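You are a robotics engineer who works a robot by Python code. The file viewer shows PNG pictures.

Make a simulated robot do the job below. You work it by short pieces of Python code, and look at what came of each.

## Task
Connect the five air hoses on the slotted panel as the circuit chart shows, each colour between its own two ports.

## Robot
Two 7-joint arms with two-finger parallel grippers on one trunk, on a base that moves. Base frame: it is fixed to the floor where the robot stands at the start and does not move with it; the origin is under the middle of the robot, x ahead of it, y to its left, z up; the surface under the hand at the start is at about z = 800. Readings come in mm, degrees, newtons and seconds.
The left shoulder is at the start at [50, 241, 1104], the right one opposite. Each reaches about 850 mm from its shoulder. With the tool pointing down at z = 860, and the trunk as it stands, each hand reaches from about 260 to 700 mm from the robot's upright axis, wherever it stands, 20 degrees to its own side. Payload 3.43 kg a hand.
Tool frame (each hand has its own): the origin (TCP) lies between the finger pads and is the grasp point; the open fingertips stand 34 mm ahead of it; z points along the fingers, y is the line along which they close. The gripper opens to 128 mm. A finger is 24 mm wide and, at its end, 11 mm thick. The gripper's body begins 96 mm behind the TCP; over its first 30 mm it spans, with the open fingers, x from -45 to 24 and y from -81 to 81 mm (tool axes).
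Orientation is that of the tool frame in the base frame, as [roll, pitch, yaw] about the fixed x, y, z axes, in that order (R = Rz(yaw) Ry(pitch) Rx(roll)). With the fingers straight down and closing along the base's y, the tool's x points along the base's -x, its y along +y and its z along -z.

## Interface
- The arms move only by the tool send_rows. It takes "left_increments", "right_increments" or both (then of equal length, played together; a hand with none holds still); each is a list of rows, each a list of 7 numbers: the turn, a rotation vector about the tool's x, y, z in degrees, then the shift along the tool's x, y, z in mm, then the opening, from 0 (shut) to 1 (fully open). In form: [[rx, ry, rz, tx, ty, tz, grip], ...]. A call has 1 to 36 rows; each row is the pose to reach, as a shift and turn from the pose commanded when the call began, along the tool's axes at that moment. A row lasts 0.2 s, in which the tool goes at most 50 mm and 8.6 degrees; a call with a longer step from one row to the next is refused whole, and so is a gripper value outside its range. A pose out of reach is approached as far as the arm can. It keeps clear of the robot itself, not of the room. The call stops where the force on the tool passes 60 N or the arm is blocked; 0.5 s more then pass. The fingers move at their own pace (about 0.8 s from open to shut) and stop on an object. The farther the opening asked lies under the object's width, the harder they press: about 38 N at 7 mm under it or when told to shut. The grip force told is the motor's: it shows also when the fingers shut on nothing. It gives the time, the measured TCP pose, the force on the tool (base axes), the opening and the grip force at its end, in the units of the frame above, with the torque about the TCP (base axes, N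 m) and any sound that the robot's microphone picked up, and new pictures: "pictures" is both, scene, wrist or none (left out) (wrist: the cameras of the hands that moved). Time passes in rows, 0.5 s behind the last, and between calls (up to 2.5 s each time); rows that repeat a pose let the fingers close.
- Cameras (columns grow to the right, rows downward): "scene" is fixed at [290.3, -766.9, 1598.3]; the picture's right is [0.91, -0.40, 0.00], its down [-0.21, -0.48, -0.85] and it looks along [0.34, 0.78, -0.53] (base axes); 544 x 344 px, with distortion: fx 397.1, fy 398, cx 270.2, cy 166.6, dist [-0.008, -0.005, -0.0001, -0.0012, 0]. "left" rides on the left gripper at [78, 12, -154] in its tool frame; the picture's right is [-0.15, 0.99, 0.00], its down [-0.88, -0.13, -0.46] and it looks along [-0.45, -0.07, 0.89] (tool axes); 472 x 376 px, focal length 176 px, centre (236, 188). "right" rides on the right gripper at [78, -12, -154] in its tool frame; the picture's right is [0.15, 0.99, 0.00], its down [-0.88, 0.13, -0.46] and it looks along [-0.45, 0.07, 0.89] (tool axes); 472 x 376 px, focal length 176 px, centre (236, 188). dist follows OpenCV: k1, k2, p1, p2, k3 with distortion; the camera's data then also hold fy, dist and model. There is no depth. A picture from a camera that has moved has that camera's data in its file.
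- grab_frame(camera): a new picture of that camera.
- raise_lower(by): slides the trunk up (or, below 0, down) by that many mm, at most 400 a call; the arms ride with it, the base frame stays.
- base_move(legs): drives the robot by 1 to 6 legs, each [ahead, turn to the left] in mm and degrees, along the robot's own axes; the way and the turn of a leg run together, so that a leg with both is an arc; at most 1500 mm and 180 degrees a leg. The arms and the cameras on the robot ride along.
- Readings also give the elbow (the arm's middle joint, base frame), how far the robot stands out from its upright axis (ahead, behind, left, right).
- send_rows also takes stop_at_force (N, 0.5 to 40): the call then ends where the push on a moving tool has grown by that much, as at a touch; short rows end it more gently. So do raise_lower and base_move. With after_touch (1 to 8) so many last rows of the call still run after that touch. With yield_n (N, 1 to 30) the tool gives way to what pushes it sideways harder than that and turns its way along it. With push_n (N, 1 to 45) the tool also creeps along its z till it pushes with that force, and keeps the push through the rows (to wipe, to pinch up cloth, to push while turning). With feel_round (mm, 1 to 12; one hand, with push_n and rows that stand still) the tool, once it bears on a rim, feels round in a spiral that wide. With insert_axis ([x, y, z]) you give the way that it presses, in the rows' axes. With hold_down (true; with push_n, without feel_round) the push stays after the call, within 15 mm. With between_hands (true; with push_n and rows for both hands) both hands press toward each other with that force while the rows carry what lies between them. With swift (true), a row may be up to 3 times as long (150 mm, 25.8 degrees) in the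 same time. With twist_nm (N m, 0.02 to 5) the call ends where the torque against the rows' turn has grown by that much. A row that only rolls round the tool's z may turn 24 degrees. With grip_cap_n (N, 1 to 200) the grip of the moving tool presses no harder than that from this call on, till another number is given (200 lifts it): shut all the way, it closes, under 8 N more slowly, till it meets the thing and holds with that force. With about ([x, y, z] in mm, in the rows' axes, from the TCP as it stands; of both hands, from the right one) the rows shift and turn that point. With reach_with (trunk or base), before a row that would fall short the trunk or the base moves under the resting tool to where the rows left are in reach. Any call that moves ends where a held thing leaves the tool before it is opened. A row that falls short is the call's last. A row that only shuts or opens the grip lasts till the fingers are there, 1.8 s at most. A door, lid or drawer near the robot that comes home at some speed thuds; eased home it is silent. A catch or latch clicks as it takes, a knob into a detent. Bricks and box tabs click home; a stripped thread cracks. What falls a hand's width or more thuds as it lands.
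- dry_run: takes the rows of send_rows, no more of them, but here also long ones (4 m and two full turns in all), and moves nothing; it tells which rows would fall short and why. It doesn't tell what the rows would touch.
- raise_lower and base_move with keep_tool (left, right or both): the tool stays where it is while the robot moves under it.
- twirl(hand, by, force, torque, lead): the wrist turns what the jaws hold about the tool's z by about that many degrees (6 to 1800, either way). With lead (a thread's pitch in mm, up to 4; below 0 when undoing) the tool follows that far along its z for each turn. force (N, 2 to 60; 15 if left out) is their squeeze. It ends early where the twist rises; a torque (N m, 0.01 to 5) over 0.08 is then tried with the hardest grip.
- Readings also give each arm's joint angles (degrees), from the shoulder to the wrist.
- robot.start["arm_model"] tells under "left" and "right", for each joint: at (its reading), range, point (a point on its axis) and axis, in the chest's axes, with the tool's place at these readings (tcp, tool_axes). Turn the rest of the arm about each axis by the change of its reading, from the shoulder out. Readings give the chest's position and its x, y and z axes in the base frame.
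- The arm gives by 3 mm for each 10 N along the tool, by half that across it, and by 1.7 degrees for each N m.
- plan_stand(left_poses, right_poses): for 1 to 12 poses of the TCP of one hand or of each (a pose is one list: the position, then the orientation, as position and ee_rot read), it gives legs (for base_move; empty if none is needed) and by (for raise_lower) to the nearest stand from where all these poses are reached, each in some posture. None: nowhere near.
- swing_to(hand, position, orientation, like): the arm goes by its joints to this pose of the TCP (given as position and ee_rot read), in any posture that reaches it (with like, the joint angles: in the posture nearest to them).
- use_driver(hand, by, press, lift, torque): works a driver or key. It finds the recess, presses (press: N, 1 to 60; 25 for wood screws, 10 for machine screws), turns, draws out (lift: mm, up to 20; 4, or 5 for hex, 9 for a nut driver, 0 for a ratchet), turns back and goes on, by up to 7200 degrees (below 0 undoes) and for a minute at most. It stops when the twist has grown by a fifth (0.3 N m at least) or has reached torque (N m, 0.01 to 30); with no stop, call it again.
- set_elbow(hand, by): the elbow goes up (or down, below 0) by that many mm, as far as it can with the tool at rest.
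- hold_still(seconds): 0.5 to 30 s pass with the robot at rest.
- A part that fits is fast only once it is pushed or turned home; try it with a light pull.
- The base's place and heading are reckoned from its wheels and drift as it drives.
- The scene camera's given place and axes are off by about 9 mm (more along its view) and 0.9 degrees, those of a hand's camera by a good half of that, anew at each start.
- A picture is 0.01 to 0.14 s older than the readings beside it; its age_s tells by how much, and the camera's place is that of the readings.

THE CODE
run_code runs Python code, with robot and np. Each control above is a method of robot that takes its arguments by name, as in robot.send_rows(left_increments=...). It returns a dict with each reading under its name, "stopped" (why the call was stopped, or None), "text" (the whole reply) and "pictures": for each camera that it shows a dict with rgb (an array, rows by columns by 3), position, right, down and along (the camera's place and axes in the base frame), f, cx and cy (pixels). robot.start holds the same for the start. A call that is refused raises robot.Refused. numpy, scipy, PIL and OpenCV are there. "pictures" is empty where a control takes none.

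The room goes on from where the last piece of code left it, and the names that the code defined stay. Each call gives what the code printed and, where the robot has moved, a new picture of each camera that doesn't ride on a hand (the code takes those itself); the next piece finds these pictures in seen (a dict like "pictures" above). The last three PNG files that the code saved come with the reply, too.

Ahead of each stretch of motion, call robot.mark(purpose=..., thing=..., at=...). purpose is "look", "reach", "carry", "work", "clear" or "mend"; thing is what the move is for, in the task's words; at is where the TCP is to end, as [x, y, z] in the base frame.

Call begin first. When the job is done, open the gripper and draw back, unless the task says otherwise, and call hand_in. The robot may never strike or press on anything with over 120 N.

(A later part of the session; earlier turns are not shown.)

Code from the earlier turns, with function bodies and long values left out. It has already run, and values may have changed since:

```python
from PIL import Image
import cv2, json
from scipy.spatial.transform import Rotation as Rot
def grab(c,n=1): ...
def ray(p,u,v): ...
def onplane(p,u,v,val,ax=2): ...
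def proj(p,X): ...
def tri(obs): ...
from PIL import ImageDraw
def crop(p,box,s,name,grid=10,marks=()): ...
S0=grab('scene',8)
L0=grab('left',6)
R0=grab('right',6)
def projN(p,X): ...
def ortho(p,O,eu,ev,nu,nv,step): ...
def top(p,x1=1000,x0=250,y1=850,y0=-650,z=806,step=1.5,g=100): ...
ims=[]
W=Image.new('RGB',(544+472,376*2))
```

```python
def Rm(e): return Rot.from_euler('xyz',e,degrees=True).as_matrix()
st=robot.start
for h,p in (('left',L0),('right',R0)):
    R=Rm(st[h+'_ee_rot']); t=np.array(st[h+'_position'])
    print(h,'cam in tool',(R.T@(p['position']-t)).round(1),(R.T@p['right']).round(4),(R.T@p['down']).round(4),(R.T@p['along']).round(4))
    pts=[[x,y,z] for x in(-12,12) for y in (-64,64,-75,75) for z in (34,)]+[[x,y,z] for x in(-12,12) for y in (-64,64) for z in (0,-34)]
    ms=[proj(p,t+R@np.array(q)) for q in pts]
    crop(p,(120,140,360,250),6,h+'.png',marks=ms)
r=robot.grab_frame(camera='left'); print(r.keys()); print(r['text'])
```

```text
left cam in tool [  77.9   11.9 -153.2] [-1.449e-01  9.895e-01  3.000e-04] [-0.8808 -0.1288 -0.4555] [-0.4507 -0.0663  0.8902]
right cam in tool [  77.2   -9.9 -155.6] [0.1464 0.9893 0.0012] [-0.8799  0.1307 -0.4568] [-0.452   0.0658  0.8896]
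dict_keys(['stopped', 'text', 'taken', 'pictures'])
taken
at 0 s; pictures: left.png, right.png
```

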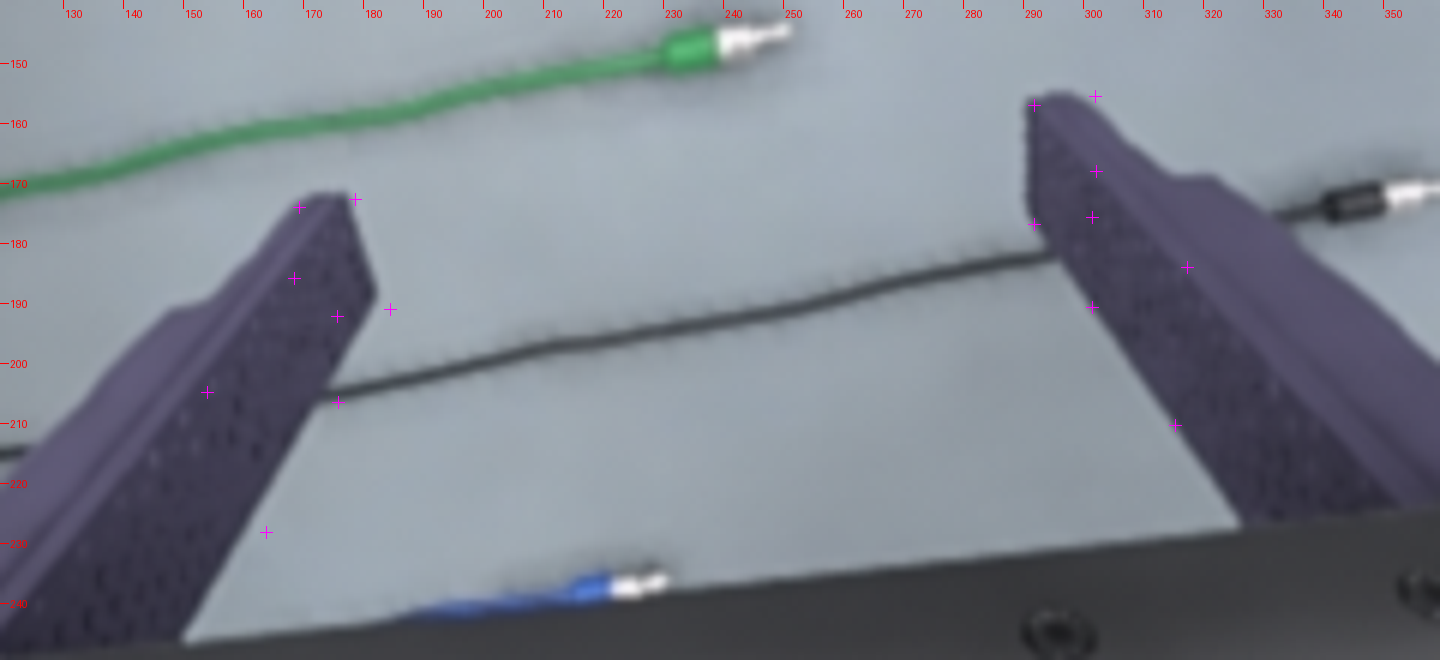

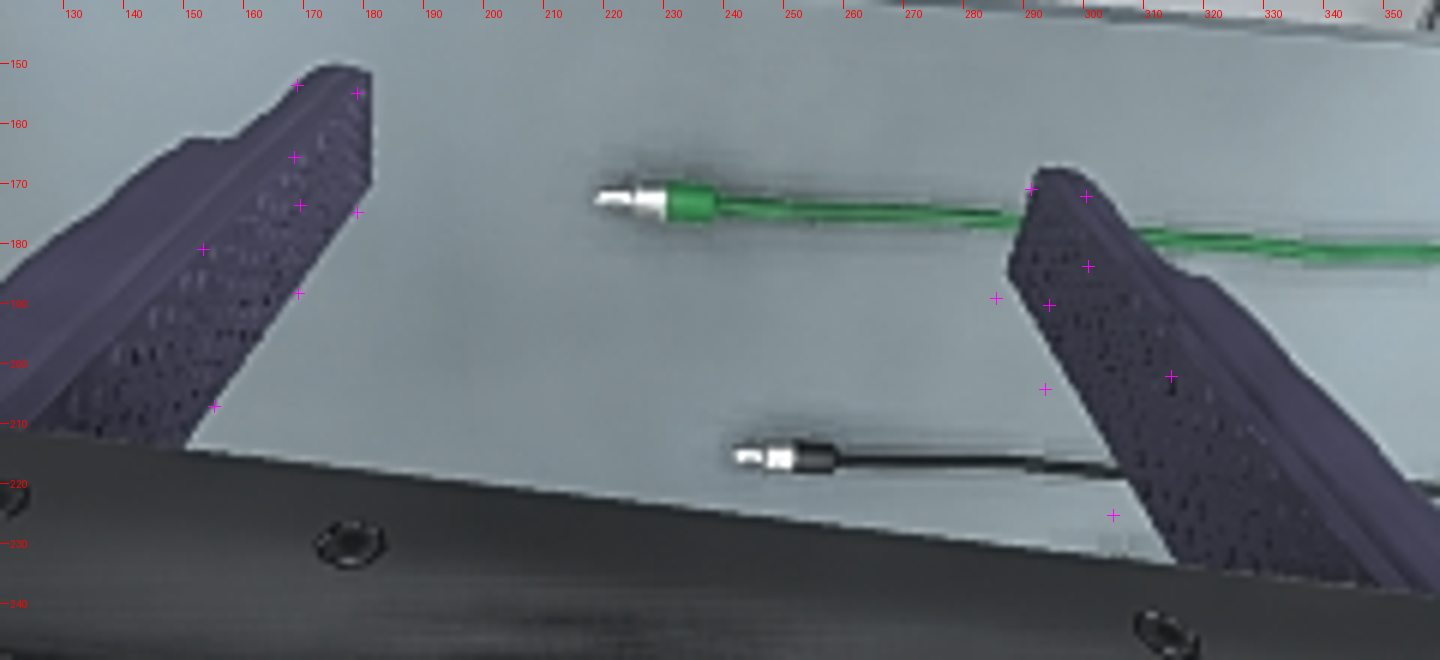

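```python
def mosaic(items,name,hw=12,s=14,cols=4):
    ims=[]
    for it in items:
        p,u,v=it[:3]; u0,v0=int(round(u)),int(round(v))
        im=crop(p,(u0-hw,v0-hw,u0+hw+1,v0+hw+1),s,None,grid=5,marks=[(u,v)]+list(it[4] if len(it)>4 else []))
        if len(it)>3: ImageDraw.Draw(im).text((30,im.height-14),str(it[3]),fill=(255,255,0))
        ims.append(im)
    w=ims[0].width+4; rows=(len(ims)+cols-1)//cols
    W=Image.new('RGB',(w*cols,w*rows))
    for i,im in enumerate(ims): W.paste(im,((i%cols)*w,(i//cols)*w))
    W.save(name)
mosaic([(L0,234.5,147.5,'gL'),(L0,35,189,'gR'),(L0,345,173,'kL'),(L0,88,222.5,'kR'),(L0,218,237.5,'bL'),(L0,42,267,'yR'),(L0,400.5,64,'tableNL'),(L0,6,345,'port'),
 (L0,98.5,265,'s1'),(L0,153,260,'s2'),(L0,295.5,245,'s3'),(L0,359.5,239,'s4'),(L0,177.5,172,'f'),(L0,182,188.5,'f'),(L0,290.5,156,'f'),(L0,290.5,175,'f')],'a.png')
mosaic([(R0,234.5,173,'gR'),(R0,434,189,'gL'),(R0,255,215.7,'kR'),(R0,65.5,124,'tableNR'),(R0,438.5,287,'A'),(R0,419.7,286.2,'B'),(R0,449,281.7,'panelBL'),(R0,465.5,311,'supTL'),
 (R0,117.5,223,'s1'),(R0,178,230,'s2'),(R0,314,245.3,'s3'),(R0,366,251,'s4'),(R0,181.3,151.5,'f'),(R0,181.3,170,'f'),(R0,292.5,167.7,'f'),(R0,287.3,184.3,'f')],'b.png')
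mosaic([(S0,240.7,249.5,'kR'),(S0,237.3,182.3,'bL'),(S0,288.5,247.5,'bR'),(S0,240.3,217.7,'yL'),(S0,321.5,293.7,'yR'),(S0,127,150.7,'tableNL'),(S0,226.8,138.5,'A'),(S0,232.2,145,'B'),
 (S0,242.7,157.7,'s1'),(S0,249.8,165.8,'s2'),(S0,264,183.5,'14'),(S0,271.8,192.6,'1'),(S0,280.3,202.7,'4'),(S0,289.3,213.3,'2'),(S0,301.3,191.3,'OUT'),(S0,329.5,220.7,'IN')],'c.png')
```

```text
at 0 s; pictures: a.png, b.png, c.png
```

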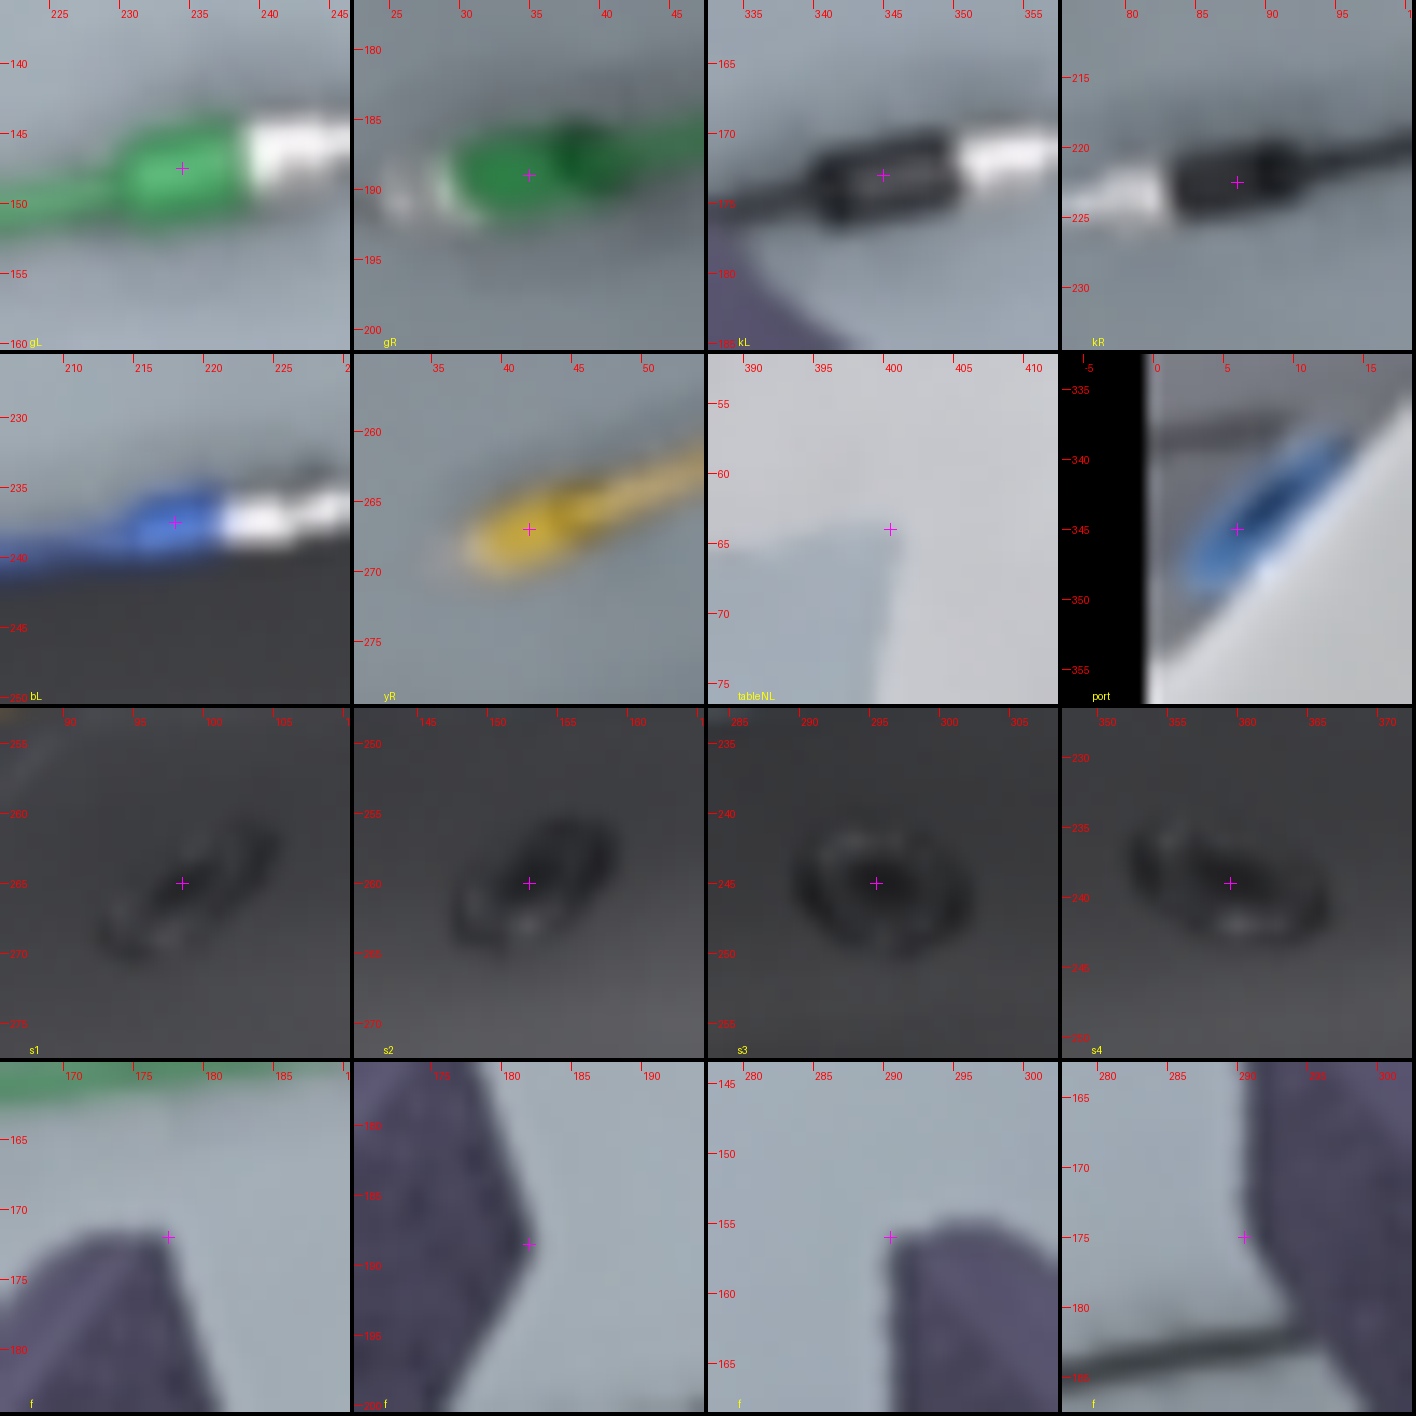

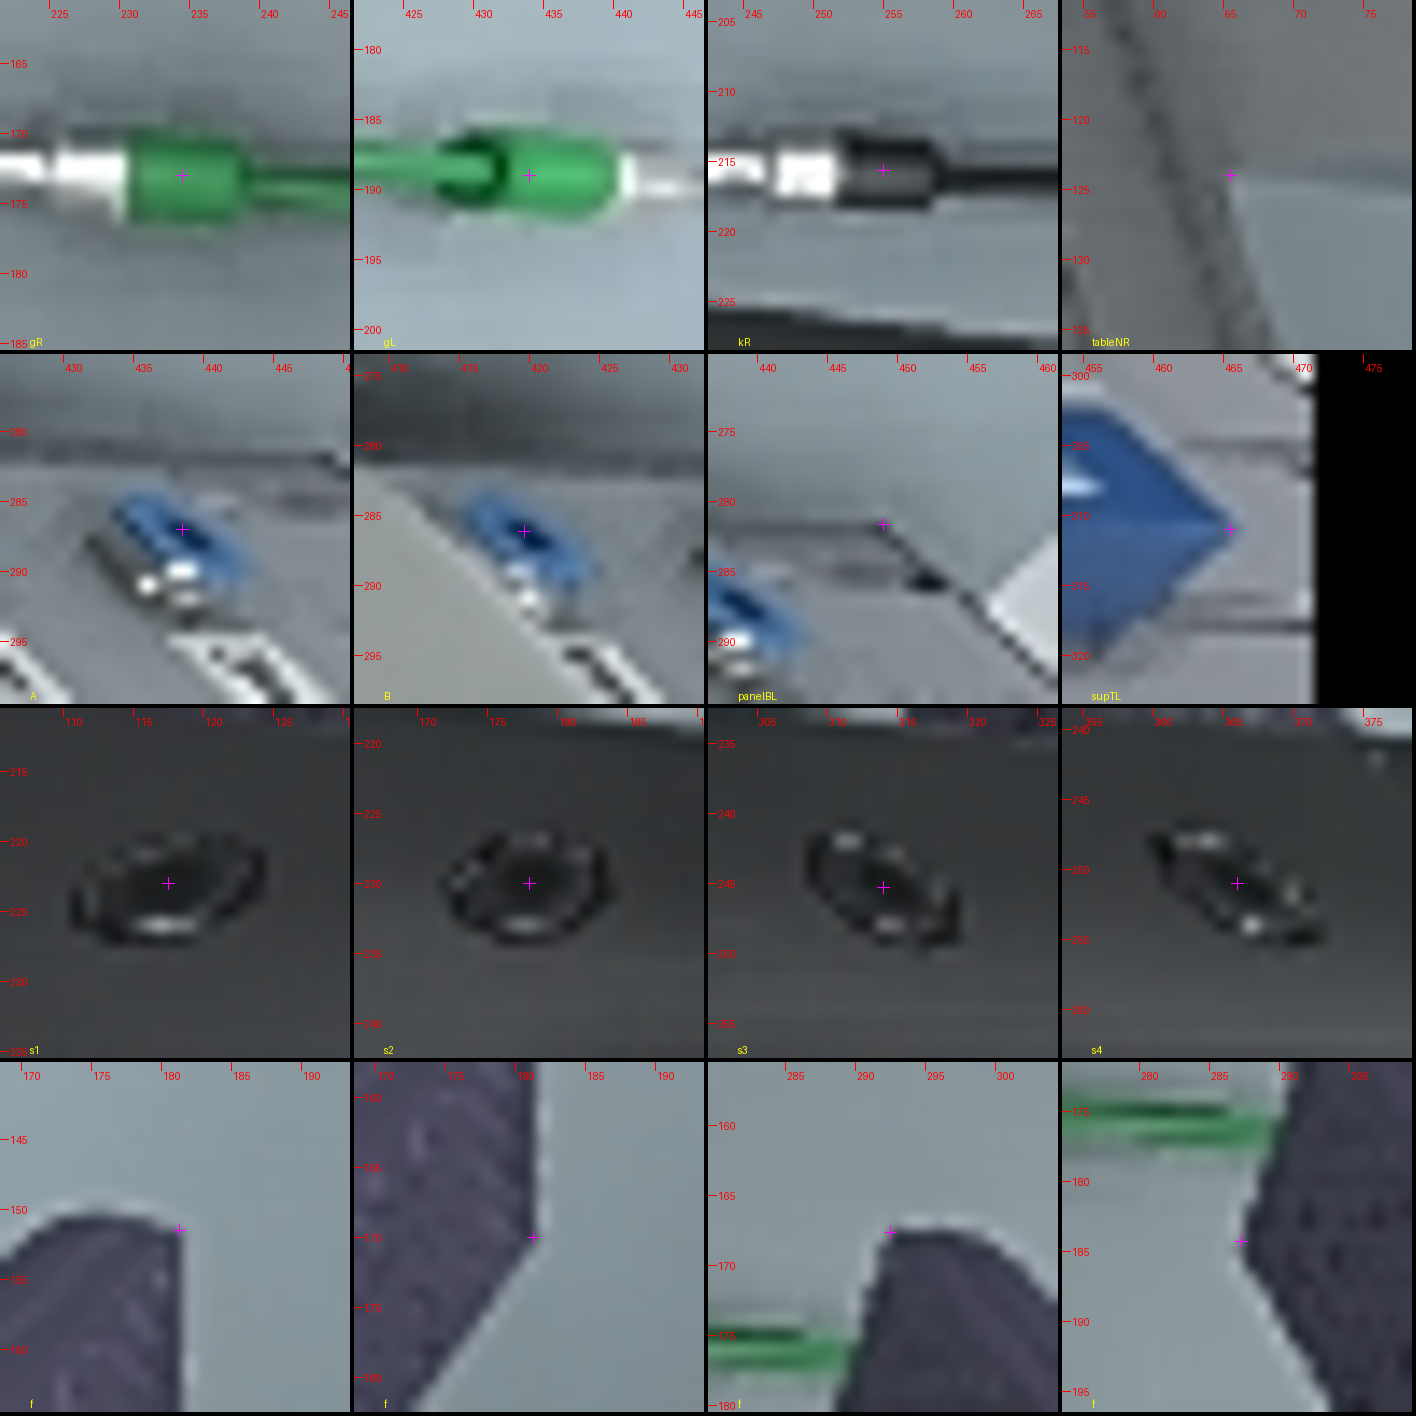

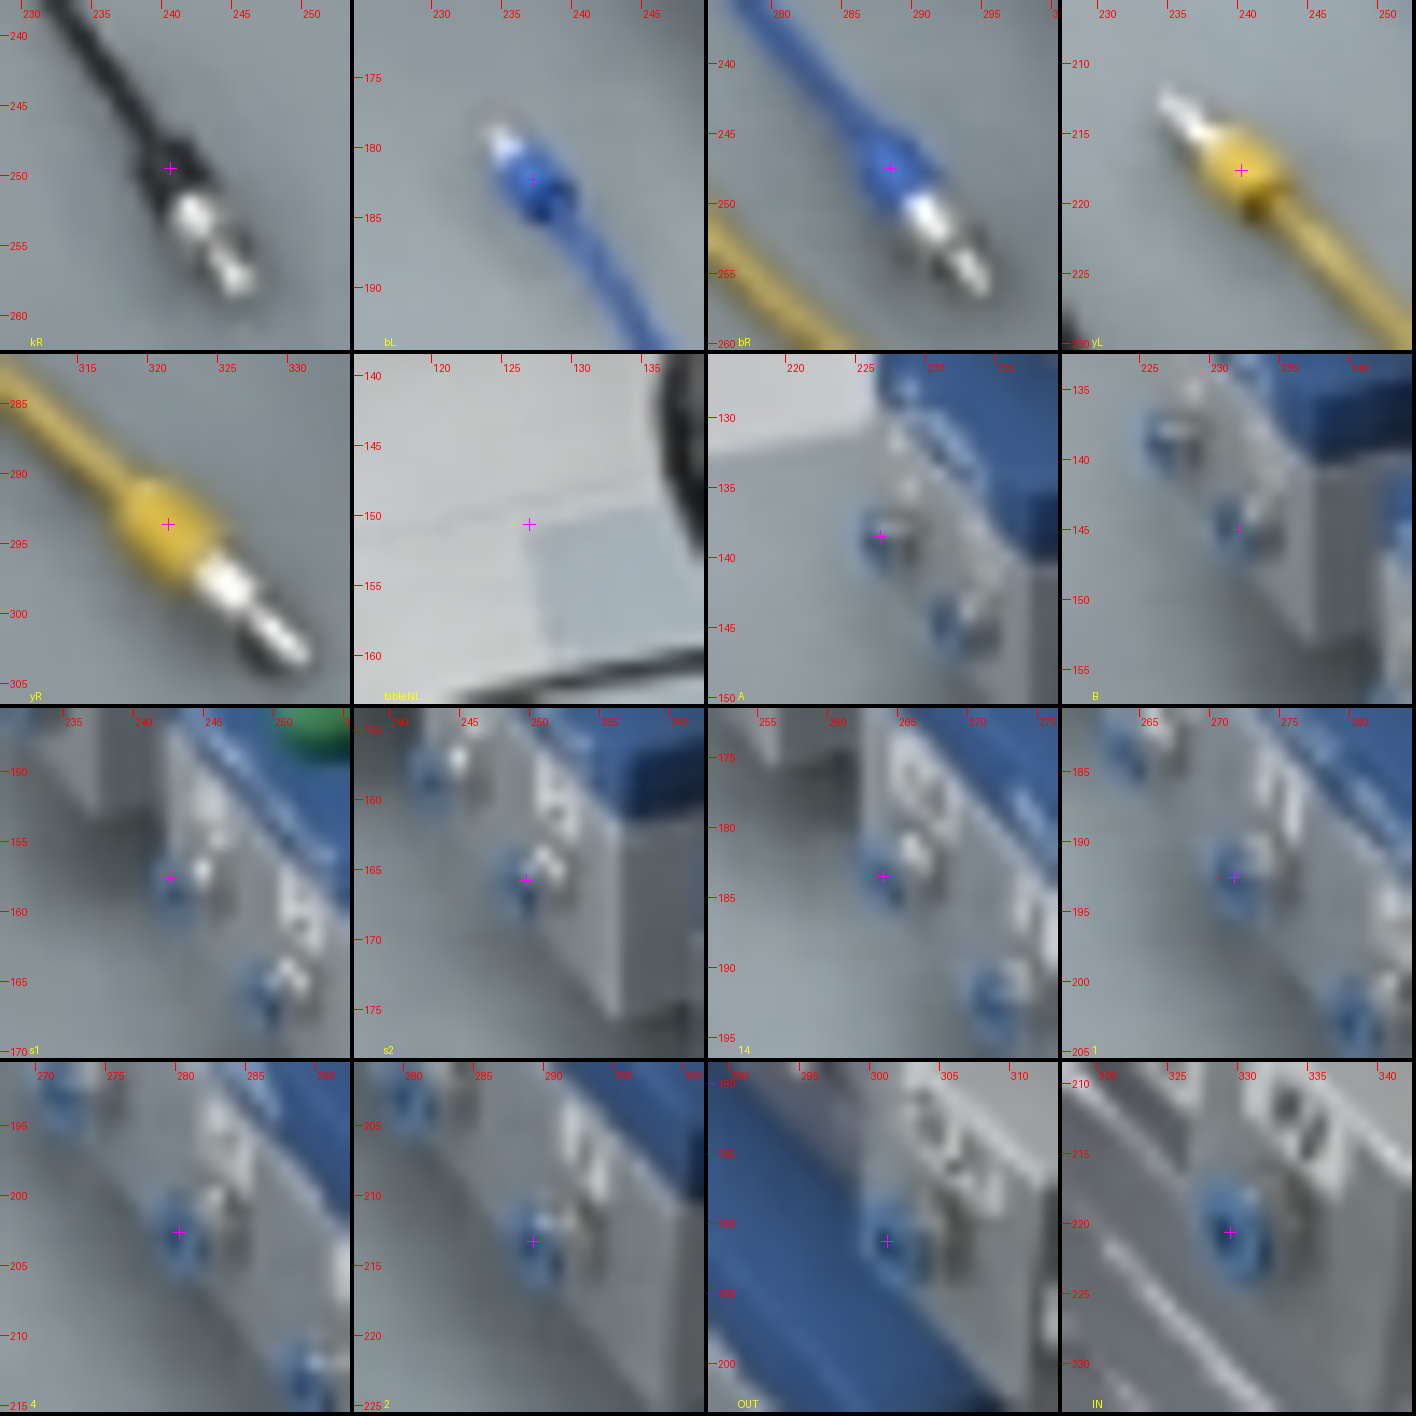

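```python
from scipy.optimize import least_squares
def nominal(h):
    s=1 if h=='left' else -1
    pos=np.array([78,11.5*s,-154.]); al=-pos/np.linalg.norm(pos)
    ri=np.array([-pos[1],pos[0],0]); ri/=np.linalg.norm(ri); dn=np.cross(al,ri)
    return pos,np.stack([ri,dn,al],1)
print(nominal('left'))
def camR(p):
    M=np.stack([p['right'],p['down'],p['along']],1); U,_,Vt=np.linalg.svd(M); return U@Vt
CAL={'left':np.zeros(6),'right':np.zeros(6),'scene':np.zeros(6)}
def corr(p,c,cal=None,dv=None):
    cal=CAL[c] if cal is None else cal
    R=camR(p); q=dict(p); pos=p['position']+R@cal[:3]
    R2=R@Rot.from_rotvec(np.radians(cal[3:])).as_matrix()
    if dv is not None:
        pos=pos+dv[:3]; R2=Rot.from_rotvec(np.radians(dv[3:])).as_matrix()@R2
    q['position']=pos; q['right'],q['down'],q['along']=R2.T
    return q
def toolcam(h,cal=None):
    pos,R=nominal(h); return corr(dict(position=pos,right=R[:,0],down=R[:,1],along=R[:,2],f=176.1,cx=236.,cy=188.),h,cal)
def toolpose(p,h):
    pos,Rn=nominal(h); R=camR(p)@Rn.T; return p['position']-R@pos,R
VIEWS={'S0':('scene',S0),'L0':('left',L0),'R0':('right',R0)}
OBS=[('L0','gL',234.1,147.6),('L0','gR',35.3,189),('L0','kL',344.9,173.2),('L0','kR',87.6,222.5),('L0','bL',218,237.5),('L0','yR',42.2,266.9),('L0','tNL',401.2,63.7),('L0','IN',8.2,343.3),
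('R0','gR',234.6,173.1),('R0','gL',433.6,188.8),('R0','kR',255,215.7),('R0','A',438.4,287.3),('R0','B',419.8,286.5),
('S0','kR',240.7,249.8),('S0','bL',237.3,182.4),('S0','bR',288.5,247.7),('S0','yL',240.4,217.7),('S0','yR',321.4,293.7),('S0','tNL',126.6,150.7),('S0','A',226.4,138.7),('S0','B',231.8,145.2),
('S0','S1',242.4,158),('S0','S2',249.3,166.2),('S0','P14',263.8,183.7),('S0','P1',271.5,192.9),('S0','P4',280.1,202.9),('S0','P2',289.1,213.5),('S0','OUT',301.3,191.3),('S0','IN',329.5,220.8)]
TOBS=[('left','s-b',98.9,265.4),('left','s-a',153.4,260.2),('left','s+a',295.8,245.4),('left','s+b',359.5,239),('left','f-+',177.5,171.7),('left','f--',182.4,188.5),('left','f++',290.4,155.8),('left','f+-',290.4,175.3),
('right','s-b',117.5,223.2),('right','s-a',177.6,230.2),('right','s+a',314,245.4),('right','s+b',365.9,251.3),('right','f-+',181.5,151.5),('right','f--',181.5,170.3),('right','f++',292.3,167.6),('right','f+-',287.2,184.5)]
LOW=['A','B','S1','S2','P14','P1','P4','P2']
PTS={}
TABLEPTS=set(['gL','gR','kL','kR','bL','bR','yL','yR'])
G=dict(sx=24,sz=-100,sa=25,sb=48,fx=11.5,fz=34,yaw=3.5,px=680,pz=850,cx=680,cz=960,tz=800)
def BA(verbose=True):
    names=sorted(set(o[1] for o in OBS)); vs=[v for v in VIEWS if VIEWS[v][0]!='scene' and any(o[0]==v for o in OBS)]
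    for n in names:
        if n not in PTS:
            o=[o for o in OBS if o[1]==n]
            if len(o)>1: PTS[n]=tri([(corr(VIEWS[q[0]][1],VIEWS[q[0]][0]),q[2],q[3]) for q in o])[0]
            else:
                q=o[0]; p=corr(VIEWS[q[0]][1],VIEWS[q[0]][0]); PTS[n]=onplane(p,q[2],q[3],806) if n in TABLEPTS else onplane(p,q[2],q[3],690,0)
    gk=list(G)
    x0=np.concatenate([CAL['left'],CAL['right'],CAL['scene'],[G[k] for k in gk]]+[PTS[n] for n in names]+[np.zeros(6*len(vs))])
    def unpack(x):
        cal={'left':x[:6],'right':x[6:12],'scene':x[12:18]}; g=dict(zip(gk,x[18:18+len(gk)])); i=18+len(gk)
        pts={n:x[i+3*j:i+3*j+3] for j,n in enumerate(names)}; i+=3*len(names)
        dv={v:x[i+6*j:i+6*j+6] for j,v in enumerate(vs)}
        return cal,g,pts,dv
    def res(x,show=False):
        cal,g,pts,dv=unpack(x); r=[]
        cams={v:corr(VIEWS[v][1],VIEWS[v][0],cal[VIEWS[v][0]],dv.get(v)) for v in VIEWS}
        for o in OBS:
            e=proj(cams[o[0]],pts[o[1]])-o[2:4]; r+=list(e/(o[4] if len(o)>4 else 0.35))
            if show and np.abs(e).max()>0.7: print('  res',o[:2],e.round(1))
        tc={h:toolcam(h,cal[h]) for h in('left','right')}
        for h,n,u,v in TOBS:
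            sg=1 if n[1]=='+' else -1
            X=[g['sx'],sg*g['s'+n[2]],g['sz']] if n[0]=='s' else [g['fx']*(1 if n[2]=='+' else -1),sg*64,g['fz']]
            e=proj(tc[h],X)-[u,v]; r+=list(e/0.35)
            if show and np.abs(e).max()>0.7: print('  res',h,n,e.round(1))
        for h in('left','right'): r+=list(cal[h][:3]/3)+list(cal[h][3:]/0.4)
        r+=list(cal['scene'][:3]/[5,5,9])+list(cal['scene'][3:]/0.6)
        r+=[(g['fz']-34)/0.7,(g['fx']-11.5)/1,(g['sx']-24)/3,(g['tz']-800)/10]
        n_=np.array([np.cos(np.radians(g['yaw'])),np.sin(np.radians(g['yaw'])),0])
        for n in names:
            if n in LOW: r+=[((pts[n]-[g['px'],0,0])@n_)/0.3,(pts[n][2]-g['pz'])/0.3]
            if n in('IN','OUT'): r+=[((pts[n]-[g['cx'],0,0])@n_)/0.3,(pts[n][2]-g['cz'])/0.3]
            if n in TABLEPTS: r+=[(pts[n][2]-g['tz']-7.5)/0.7]
            if n in('tNL','tNR'): r+=[(pts[n][2]-g['tz'])/0.5]
        r+=[(g['cx']-g['px'])/15]
        for v in vs: r+=list(dv[v][:3]/0.7)+list(dv[v][3:]/0.08)
        return np.array(r)
    s=least_squares(res,x0,loss='soft_l1',f_scale=2.0,x_scale='jac')
    cal,g,pts,dv=unpack(s.x); CAL.update({k:v.copy() for k,v in cal.items()}); G.update(g); PTS.update({k:v.copy() for k,v in pts.items()})
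    global DV; DV=dv
    if verbose:
        res(s.x,True); C=np.linalg.pinv(s.jac.T@s.jac); sd=unpack(np.sqrt(np.diag(C)))
        print('cost',round(s.cost,1),{k:v.round(2) for k,v in CAL.items()}); print({k:(round(v,2),round(sd[1][k],2)) for k,v in G.items()})
        for n in names: print(n,PTS[n].round(1),sd[2][n].round(1))
np.set_printoptions(suppress=True,linewidth=160)
BA()
```

```text
(array([  78. ,   11.5, -154. ]), array([[-0.14585913, -0.88060552, -0.45084257],
       [ 0.98930537, -0.12983287, -0.06647038],
       [ 0.        , -0.45571629,  0.89012508]]))
cost 15.2 {'left': array([ 1.47,  0.91,  0.76, -0.19,  0.17, -0.27]), 'right': array([-1.71,  5.87, -2.44, -0.23,  0.18, -0.07]), 'scene': array([ 0.82,  5.03,  4.92, -0.74, -0.29, -1.44])}
{'sx': (np.float64(23.31), np.float64(1.25)), 'sz': (np.float64(-103.79), np.float64(1.35)), 'sa': (np.float64(28.52), np.float64(0.61)), 'sb': (np.float64(51.97), np.float64(1.1)), 'fx': (np.float64(11.25), np.float64(0.17)), 'fz': (np.float64(34.09), np.float64(0.67)), 'yaw': (np.float64(3.76), np.float64(0.22)), 'px': (np.float64(709.5), np.float64(3.0)), 'pz': (np.float64(851.68), np.float64(3.69)), 'cx': (np.float64(709.49), np.float64(1.97)), 'cz': (np.float64(970.01), np.float64(1.86)), 'tz': (np.float64(796.51), np.float64(1.84))}
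A [673.9 541.9 851.7] [3.4 6.1 3.7]
B [677.5 487.6 851.7] [3.4 5.6 3.7]
IN [ 719.3 -148.7  970. ] [2.  2.  1.8]
OUT [710.5 -15.6 970. ] [2.  2.2 1.9]
P1 [699.4 154.1 851.7] [2.9 4.3 3.7]
P14 [695.7 209.3 851.7] [3.  4.6 3.7]
P2 [706.8  41.4 851.7] [2.9 3.7 3.7]
P4 [703.1  97.3 851.7] [2.9 4.  3.7]
S1 [684.2 384.8 851.7] [3.2 5.7 3.7]
S2 [688.2 324.8 851.7] [3.1 5.3 3.7]
bL [637.7 311.7 803.9] [2.  1.3 1.9]
bR [668.7 -41.5 804. ] [2.3 2.2 2. ]
gL [408.7 387.6 804.1] [1.2 1.1 1.8]
gR [438.5 -66.9 804. ] [1.3 1.1 1.9]
kL [496.3 614.6 804. ] [1.7 2.1 2. ]
kR [542.8  -0.1 804.1] [1.6 1.1 1.8]
tNL [309.7 684.3 796.5] [1.3 2.4 1.9]
yL [586.6 130.4 804. ] [2.  2.3 2. ]
yR [ 676.6 -216.2  803.8] [2.2 2.1 2. ]
at 0 s; pictures: none, as the robot has not moved
```

```python
from scipy.spatial.transform import Slerp
from scipy.interpolate import CubicSpline, PchipInterpolator
def ori(yaw,tilt,roll=0):
    # yaw: heading of the plug (tool -x); tilt: fingers lean toward the plug's tip
    R0_=np.diag([-1.,1,-1])
    return (Rot.from_euler('z',yaw,degrees=True)*Rot.from_euler('x',roll,degrees=True)*Rot.from_euler('y',-tilt,degrees=True)).as_matrix()@R0_
print(ori(0,25))
CMD={'left':[np.array([397.,391,1000]),ori(0,0),1.0],'right':[np.array([365.2,-74,1000]),ori(0,0),1.0]}
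LAST=dict(robot.start)
def row(h,t,R,g):
    t0,R0_,_=CMD[h]
    return list(np.degrees(Rot.from_matrix(R0_.T@R).as_rotvec()))+list(R0_.T@(np.array(t)-t0))+[float(g)]
TILT=22
def tcp_for(gp,R,off): return np.array(gp)-R@np.array(off)
def dry(h,poses,shift=(0,0,0)):
    rows=[row(h,np.array(t)-shift,R,0.3) for t,R in poses]
    r=robot.dry_run(**{h+'_increments':rows}); return r
off=[2,0,30]
def gpose(n,yaw): R=ori(yaw,TILT); return tcp_for(PTS[n],R,off),R
def ppose(n): R=ori(3.8,TILT); return tcp_for(PTS[n]-[21,1.4,0],R,off),R
for sh in (0,70):
    print('shift',sh)
    r=dry('left',[gpose('bL',95),ppose('B'),(np.array([560,200,830]),ori(-110,TILT)),ppose('S1'),gpose('yL',105),ppose('S2')],(sh,0,0)); print(r['text'])
    r=dry('left',[gpose('kL',95),ppose('A'),gpose('kR',-85),ppose('P1'),gpose('gL',95),ppose('P2')],(sh,0,0)); print(r['text'])
    r=dry('right',[gpose('gR',-85),ppose('IN'),ppose('OUT'),ppose('P2')],(sh,0,0)); print(r['text'])
print(r.keys())
```

```text
[[-0.90630779  0.          0.42261826]
 [ 0.          1.          0.        ]
 [-0.42261826  0.         -0.90630779]]
shift 0
left hand would fall short: row 1, 2, 3, 4, 5, 6 (row 1: joint 1, 2 at its end (1 is at the shoulder); short by 93.0 mm and 29.0 degrees; another posture of the arm reaches the last pose; with reach_with the robot looks for a place from which the rows are in reach)
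left hand would fall short: row 3, 4, 5, 6 (row 3: joint 1, 2 at its end (1 is at the shoulder); short by 173.0 mm and 28.0 degrees; another posture of the arm reaches the last pose; with reach_with the robot looks for a place from which the rows are in reach)
every row is in reach
shift 70
left hand would fall short: row 1, 2, 5, 6 (row 1: joint 1, 2 at its end (1 is at the shoulder); short by 46.0 mm and 17.0 degrees; another posture of the arm reaches the last pose; with reach_with the robot looks for a place from which the rows are in reach)
left hand would fall short: row 3, 4, 5, 6 (row 3: joint 1, 2 at its end (1 is at the shoulder); short by 95.0 mm and 15.0 degrees; another posture of the arm reaches the last pose; with reach_with the robot looks for a place from which the rows are in reach)
every row is in reach
dict_keys(['stopped', 'text', 'every row is in reach', 'pictures'])
at 0 s; pictures: scene
```

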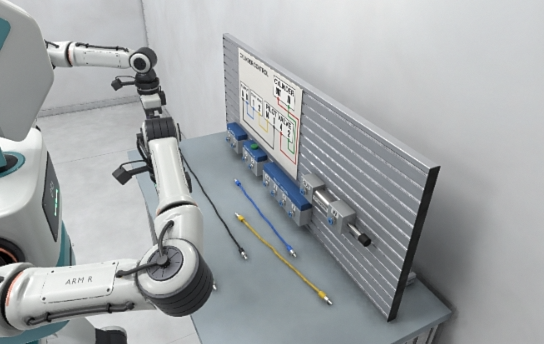

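```python
AM=robot.start['arm_model']
def fk(h,q,full=False):
    m=AM[h]; R=np.eye(3); t=np.zeros(3); pts=[]
    for i in range(7):
        a=np.array(m['axis'][i],float); a/=np.linalg.norm(a); p=np.array(m['point'][i])
        pts.append(R@p+t)
        Ri=Rot.from_rotvec(a*np.radians(q[i]-m['at'][i])).as_matrix()
        t=R@(p-Ri@p)+t; R=R@Ri
    T=R@np.array(m['tcp'])+t; RR=R@np.array(m['tool_axes']).T
    return (T,RR,pts) if full else (T,RR)
def ik(h,t,R,q0,chest,w=0.02,elbow_z=None):
    rg=np.array(AM[h]['range'])
    def f(q):
        T,RR,pts=fk(h,q,True); U,_,Vt=np.linalg.svd(RR)
        r=list(T+chest-t)+list(np.degrees(Rot.from_matrix(R.T@(U@Vt)).as_rotvec())*4)+list((q-q0)*w)
        if elbow_z is not None: r.append((pts[3][2]+chest[2]-elbow_z)*0.1)
        return r
    s=least_squares(f,np.clip(q0,rg[:,0]+2,rg[:,1]-2),bounds=(rg[:,0]+1,rg[:,1]-1))
    return s.x,np.linalg.norm(s.fun[:6]),fk(h,s.x,True)[2][3]+chest
chest=np.array([70,0,1103.6])
qL=np.array(robot.start['left_joint angles']); print(fk('left',qL))
q=np.array([100,27,78,100,74,-102,90.])
q=ik('left',np.array([467,391,1000]),ori(0,0),q,chest,elbow_z=1150)[0]; print(q)
seq=[('bL',gpose('bL',95)),('B',ppose('B')),('bR',(np.array([560,200,830]),ori(-110,TILT))),('S1',ppose('S1')),('yL',gpose('yL',105)),('S2',ppose('S2')),('yR',(np.array([590,50,830]),ori(-100,TILT))),('P14',ppose('P14')),('kL',gpose('kL',95)),('A',ppose('A')),('kR',gpose('kR',-85)),('P1',ppose('P1')),('gL',gpose('gL',95)),('P2',ppose('P2'))]
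for n,(t,R) in seq:
    q,e,el=ik('left',t,R,q,chest,elbow_z=1120); print(n,q.round(0),round(e,1),el.round(0))
```

```text
(array([ 396.99039112,  390.9315627 , -103.71012176]), array([[-0.9999996 , -0.00155948,  0.00008241],
       [-0.00155945,  0.99999924,  0.00030789],
       [-0.00008289,  0.00030857, -1.00000027]]))
[ -59.8614886   106.57162422   79.03473371  105.6761706   103.22449999 -104.93175752   33.17278804]
bL [-65. 146.  44.  86.  99. -70. 138.] 49.2 [ 366.  403. 1203.]
B [-65. 117.  52.  78.  98. -56.  16.] 0.2 [ 265.  510. 1158.]
bR [-65. 145.  39.  86. 143. -56. -91.] 0.4 [ 362.  410. 1199.]
S1 [-65. 124.  53.  88.  92. -56.  35.] 0.3 [ 296.  488. 1172.]
yL [-65. 146.  56. 103. 100. -69. 166.] 116.6 [ 366.  401. 1206.]
S2 [-65. 131.  53.  91.  90. -56.  45.] 0.3 [ 321.  464. 1184.]
yR [-65. 146.  48. 100. 128. -38. -58.] 70.6 [ 366.  402. 1204.]
P14 [-65. 146.  53.  92.  91. -55.  61.] 6.6 [ 366.  401. 1205.]
kL [-65. 106.  49.  85.  77. -79. 108.] 0.1 [ 216.  535. 1134.]
A [-65. 116.  50.  69. 105. -56.   4.] 0.2 [ 260.  514. 1155.]
kR [-65. 146.  51. 111. 112. -33. -24.] 65.9 [ 366.  402. 1205.]
P1 [-65. 146.  55.  97.  87. -52.  67.] 37.3 [ 366.  401. 1206.]
gL [-65. 113.  50. 128.  78. -91. 154.] 0.2 [ 249.  520. 1150.]
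P2 [-65. 146.  59. 103.  83. -46.  75.] 107.9 [ 366.  400. 1207.]
at 0 s; pictures: none, as the robot has not moved
```

```python
rng=np.random.default_rng(0)
def allik(h,t,R,chest,n=40,elbow_z=1120):
    rg=np.array(AM[h]['range']); out=[]
    for i in range(n):
        q,e,el=ik(h,t,R,rng.uniform(rg[:,0],rg[:,1]),chest,w=0.001,elbow_z=elbow_z)
        if e<1 and not any(np.abs(q-o[0]).max()<5 for o in out): out.append((q,el))
    return out
for n,(t,R) in [seq[0],seq[1],seq[6]]:
    print(n)
    for q,el in allik('left',t,R,chest,25): print('  ',q.round(0),el.round(0))
```

```text
bL
   [  95.   29. -109.   68.  -96.   91.  -46.] [ 401.  373. 1120.]
   [  95.   29. -109.   67.   84.  -91.  134.] [ 401.  373. 1120.]
B
   [ 93. -10.  96.  78. 106.  77. 113.] [ 429.  209. 1120.]
   [-65. 117.  52.  78.  98. -56.  16.] [ 265.  510. 1158.]
   [ 93. -10.  96.  78. -74. -77. -67.] [ 429.  210. 1120.]
   [  98.   66. -103.   78.   88.  -65.   16.] [ 261.  517. 1120.]
   [  98.   66. -103.   78.  -92.   65. -164.] [ 261.  517. 1120.]
yR
   [  94.   25. -107.   78.  116.  -62.  -55.] [ 409.  354. 1120.]
   [  94.   25. -107.   78.  -64.   62.  125.] [ 409.  354. 1120.]
at 0 s; pictures: none, as the robot has not moved
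```

```python
for bx in (70,):
  chest=np.array([bx,0,1103.6])
  for hz,yw,ez in ((110,95,1160),(130,95,1200),(130,95,1120)):
    R=ori(yw,TILT); t=tcp_for(PTS['bL']+[-25,-20,hz],R,off)
    q1,e,el=ik('left',t,R,np.array([95,29,-109,67,84,-91,134.]),chest,elbow_z=ez); print(hz,q1.round(0),e,el.round(0),t.round(0))
    for s in np.linspace(0,1,11):
        T,RR,pts=fk('left',qL+(q1-qL)*s,True)
        print('  ',round(s,1),(T+chest).round(0),RR[:,2].round(2),'wrist',(pts[5]+chest).round(0),'elbow',(pts[3]+chest).round(0))
```

```text
110 [ 103.   31. -100.   76.   86. -106.  136.] 0.002604011652163687 [ 389.  385. 1160.] [614. 282. 942.]
   0.0 [ 467.  391. 1000.] [ 0.  0. -1.] wrist [ 467.  391. 1236.] elbow [ 191.  511. 1241.]
   0.1 [453. 446. 987.] [ 0.02 -0.07 -1.  ] wrist [ 447.  462. 1223.] elbow [ 155.  532. 1207.]
   0.2 [441. 476. 957.] [ 0.03 -0.16 -0.99] wrist [ 434.  513. 1190.] elbow [ 136.  546. 1163.]
   0.3 [440. 478. 918.] [ 0.02 -0.26 -0.97] wrist [ 436.  538. 1146.] elbow [ 137.  551. 1116.]
   0.4 [451. 456. 881.] [-0.02 -0.34 -0.94] wrist [ 456.  535. 1103.] elbow [ 157.  548. 1074.]
   0.5 [472. 418. 853.] [-0.08 -0.38 -0.92] wrist [ 491.  506. 1071.] elbow [ 193.  537. 1043.]
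   0.6 [498. 373. 840.] [-0.15 -0.35 -0.92] wrist [ 533.  456. 1057.] elbow [ 240.  518. 1030.]
   0.7 [525. 331. 841.] [-0.2  -0.26 -0.94] wrist [ 572.  392. 1064.] elbow [ 290.  492. 1037.]
   0.8 [554. 299. 857.] [-0.2  -0.1  -0.97] wrist [ 601.  322. 1087.] elbow [ 336.  461. 1063.]
   0.9 [583. 283. 889.] [-0.14  0.12 -0.98] wrist [ 617.  254. 1121.] elbow [ 370.  425. 1106.]
   1.0 [614. 282. 942.] [-0.03  0.37 -0.93] wrist [ 621.  194. 1161.] elbow [ 389.  385. 1160.]
130 [ 112.   29. -112.   75.   96. -101.  135.] 0.0013511021934304124 [ 383.  376. 1200.] [614. 282. 962.]
   0.0 [ 467.  391. 1000.] [ 0.  0. -1.] wrist [ 467.  391. 1236.] elbow [ 191.  511. 1241.]
   0.1 [452. 445. 986.] [ 0.03 -0.09 -1.  ] wrist [ 446.  465. 1221.] elbow [ 153.  533. 1206.]
   0.2 [441. 469. 954.] [ 0.04 -0.2  -0.98] wrist [ 433.  517. 1185.] elbow [ 135.  546. 1160.]
   0.3 [442. 465. 915.] [ 0.02 -0.32 -0.95] wrist [ 437.  539. 1138.] elbow [ 138.  551. 1112.]
   0.4 [456. 435. 879.] [-0.02 -0.41 -0.91] wrist [ 461.  532. 1094.] elbow [ 162.  547. 1071.]
   0.5 [479. 390. 855.] [-0.09 -0.45 -0.89] wrist [ 500.  497. 1064.] elbow [ 202.  535. 1044.]
   0.6 [504. 341. 845.] [-0.16 -0.42 -0.89] wrist [ 543.  441. 1056.] elbow [ 252.  514. 1037.]
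   0.7 [529. 299. 850.] [-0.22 -0.31 -0.92] wrist [ 580.  374. 1068.] elbow [ 302.  487. 1051.]
   0.8 [555. 273. 868.] [-0.22 -0.13 -0.97] wrist [ 606.  305. 1096.] elbow [ 345.  454. 1087.]
   0.9 [584. 268. 903.] [-0.15  0.11 -0.98] wrist [ 619.  243. 1135.] elbow [ 374.  417. 1138.]
   1.0 [614. 282. 962.] [-0.03  0.37 -0.93] wrist [ 621.  194. 1181.] elbow [ 383.  376. 1200.]
130 [  97.   31.  -87.   75.   78. -114.  134.] 0.22860170890235432 [ 393.  385. 1138.] [614. 282. 962.]
   0.0 [ 467.  391. 1000.] [ 0.  0. -1.] wrist [ 467.  391. 1236.] elbow [ 191.  511. 1241.]
   0.1 [454. 448. 991.] [ 0.03 -0.05 -1.  ] wrist [ 447.  460. 1226.] elbow [ 156.  532. 1207.]
   0.2 [442. 481. 964.] [ 0.03 -0.13 -0.99] wrist [ 434.  511. 1198.] elbow [ 137.  546. 1163.]
   0.3 [439. 489. 928.] [ 0.02 -0.21 -0.98] wrist [ 435.  539. 1159.] elbow [ 137.  551. 1117.]
   0.4 [449. 473. 892.] [-0.02 -0.28 -0.96] wrist [ 453.  540. 1118.] elbow [ 156.  548. 1074.]
   0.5 [469. 441. 865.] [-0.07 -0.32 -0.94] wrist [ 487.  517. 1087.] elbow [ 190.  537. 1042.]
   0.6 [496. 400. 851.] [-0.14 -0.3  -0.94] wrist [ 528.  471. 1074.] elbow [ 235.  519. 1026.]
   0.7 [526. 358. 854.] [-0.18 -0.22 -0.96] wrist [ 569.  410. 1080.] elbow [ 285.  493. 1029.]
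   0.8 [556. 323. 873.] [-0.19 -0.07 -0.98] wrist [ 601.  339. 1104.] elbow [ 332.  462. 1050.]
   0.9 [586. 297. 908.] [-0.14  0.14 -0.98] wrist [ 618.  265. 1140.] elbow [ 369.  426. 1088.]
   1.0 [614. 282. 962.] [-0.03  0.37 -0.93] wrist [ 621.  194. 1181.] elbow [ 393.  385. 1138.]
at 0 s; pictures: none, as the robot has not moved
```

```python
chest=np.array([70,0,1103.6])
for t,yw,tl,ez in (((560,300,1010),45,30,1250),((560,300,1030),45,30,1280),((580,300,1020),60,25,1270),((560,320,1040),40,35,1250)):
    R=ori(yw,tl); t=np.array(t,float)
    q1,e,el=ik('left',t,R,np.array([105,40,-109,80,94,-91,90.]),chest,elbow_z=ez); print(t,q1.round(0),round(e,1),el.round(0))
    print('   ',[tuple((fk('left',qL+(q1-qL)*s)[0]+chest).round(0).astype(int).tolist()) for s in np.linspace(0,1,9)])
```

```text
[ 560.  300. 1010.] [ 133.   46. -122.  112.   87.  -88.  104.] 0.0 [ 294.  453. 1250.]
    [(467, 391, 1000), (446, 441, 987), (438, 449, 957), (450, 421, 927), (475, 370, 912), (500, 317, 915), (522, 279, 931), (541, 271, 960), (560, 300, 1010)]
[ 560.  300. 1030.] [ 140.   43. -129.  111.   93.  -84.  101.] 0.0 [ 281.  440. 1279.]
    [(467, 391, 1000), (447, 439, 987), (442, 442, 957), (458, 406, 929), (483, 349, 919), (507, 291, 926), (525, 255, 944), (544, 257, 974), (560, 300, 1030)]
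[ 580.  300. 1020.] [ 133.   38. -126.   98.   98.  -89.  109.] 0.0 [ 313.  419. 1269.]
    [(467, 391, 1000), (447, 443, 985), (442, 448, 950), (458, 414, 918), (485, 356, 902), (512, 297, 906), (534, 260, 923), (557, 259, 956), (580, 300, 1020)]
[ 560.  320. 1040.] [ 137.   51. -121.  115.   83.  -89.   97.] 0.0 [ 272.  470. 1250.]
    [(467, 391, 1000), (446, 442, 991), (438, 454, 965), (450, 430, 939), (475, 386, 926), (502, 337, 932), (526, 302, 952), (545, 295, 986), (560, 320, 1040)]
at 0 s; pictures: none, as the robot has not moved
```

```python
def show(r,hs=('left','right')):
    global LAST; LAST=r
    print('t',r.get('time'),'stopped',r['stopped'])
    for h in hs:
        print(' ',h,r[h+'_position'],r[h+'_ee_rot'],'F',r[h+'_contact_force'],'T',r[h+'_torque'],'open',r[h+'_opening'],r[h+'_gripper_force'],'q',r[h+'_joint angles'],'el',r[h+'_elbow'])
    known=set(robot.start.keys())
    for k,v in r.items():
        if k not in known: print('  ',k,':',v)
def sync(r,h):
    CMD[h][0]=np.array(r[h+'_position'],float); CMD[h][1]=Rm(r[h+'_ee_rot'])
robot.mark(purpose='reach',thing='blue hose, left plug',at=[467,391,1000])
r=robot.base_move(legs=[[70,0]]); show(r); print(r['robot x, y, heading'],r['chest position'])
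sync(r,'left'); sync(r,'right')
L1=grab('left',4); R1=grab('right',4)
R=ori(40,35); t=np.array([560,320,1030.])
q1,e,el=ik('left',t,R,np.array([137,51,-121,115,83,-89,97.]),np.array(r['chest position']),elbow_z=1240); print(q1.round(0))
robot.mark(purpose='reach',thing='blue hose, left plug',at=list(t))
try:
    r=robot.swing_to(hand='left',position=list(t),orientation=list(Rot.from_matrix(R).as_euler('xyz',degrees=True)),like=list(q1)); show(r)
    CMD['left'][0]=t; CMD['left'][1]=R
    L2=grab('left',4); crop(L2,(0,0,472,376),3,'a.png',grid=50)
except robot.Refused as e: print('refused',e)
```

```text
t 1.3 stopped None
  left [468.7, 391.0, 1001.1] [180.0, 0.0, -180.0] F [0.1, -0.5, 0.1] T [-0.03, -0.01, 0.03] open 127.9 0.1 q [-20.9, 117.9, 28.2, 105.7, 116.2, -87.4, 27.0] el [188.7, 512.3, 1241.2]
  right [435.8, -73.6, 999.8] [180.0, 0.0, -180.0] F [0.3, 0.6, -0.2] T [0.03, 0.02, 0.05] open 128.0 0.0 q [101.8, 26.9, -77.8, 110.5, -73.7, 102.4, -93.5] el [400.2, -364.9, 1163.7]
[68.3, -1.3, -0.1] [70.4, -1.4, 1103.1]
[ 134.   52. -120.  116.   82.  -90.   98.]
t 7.0 stopped None
  left [561.3, 321.0, 1030.0] [-179.8, 35.2, -140.1] F [0.2, -0.7, -0.2] T [0.0, 0.01, 0.03] open 127.9 0.1 q [130.4, 52.8, -115.1, 116.4, 79.6, -92.2, 97.6] el [279.9, 476.8, 1228.4]
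  right [435.9, -73.6, 1000.1] [180.0, 0.0, -180.0] F [-0.5, -0.1, 0.6] T [0.02, -0.01, 0.01] open 128.0 0.0 q [101.5, 26.9, -77.5, 110.5, -73.9, 102.6, -93.4] el [398.4, -367.1, 1164.4]
at 7 s; pictures: scene, a.png
```

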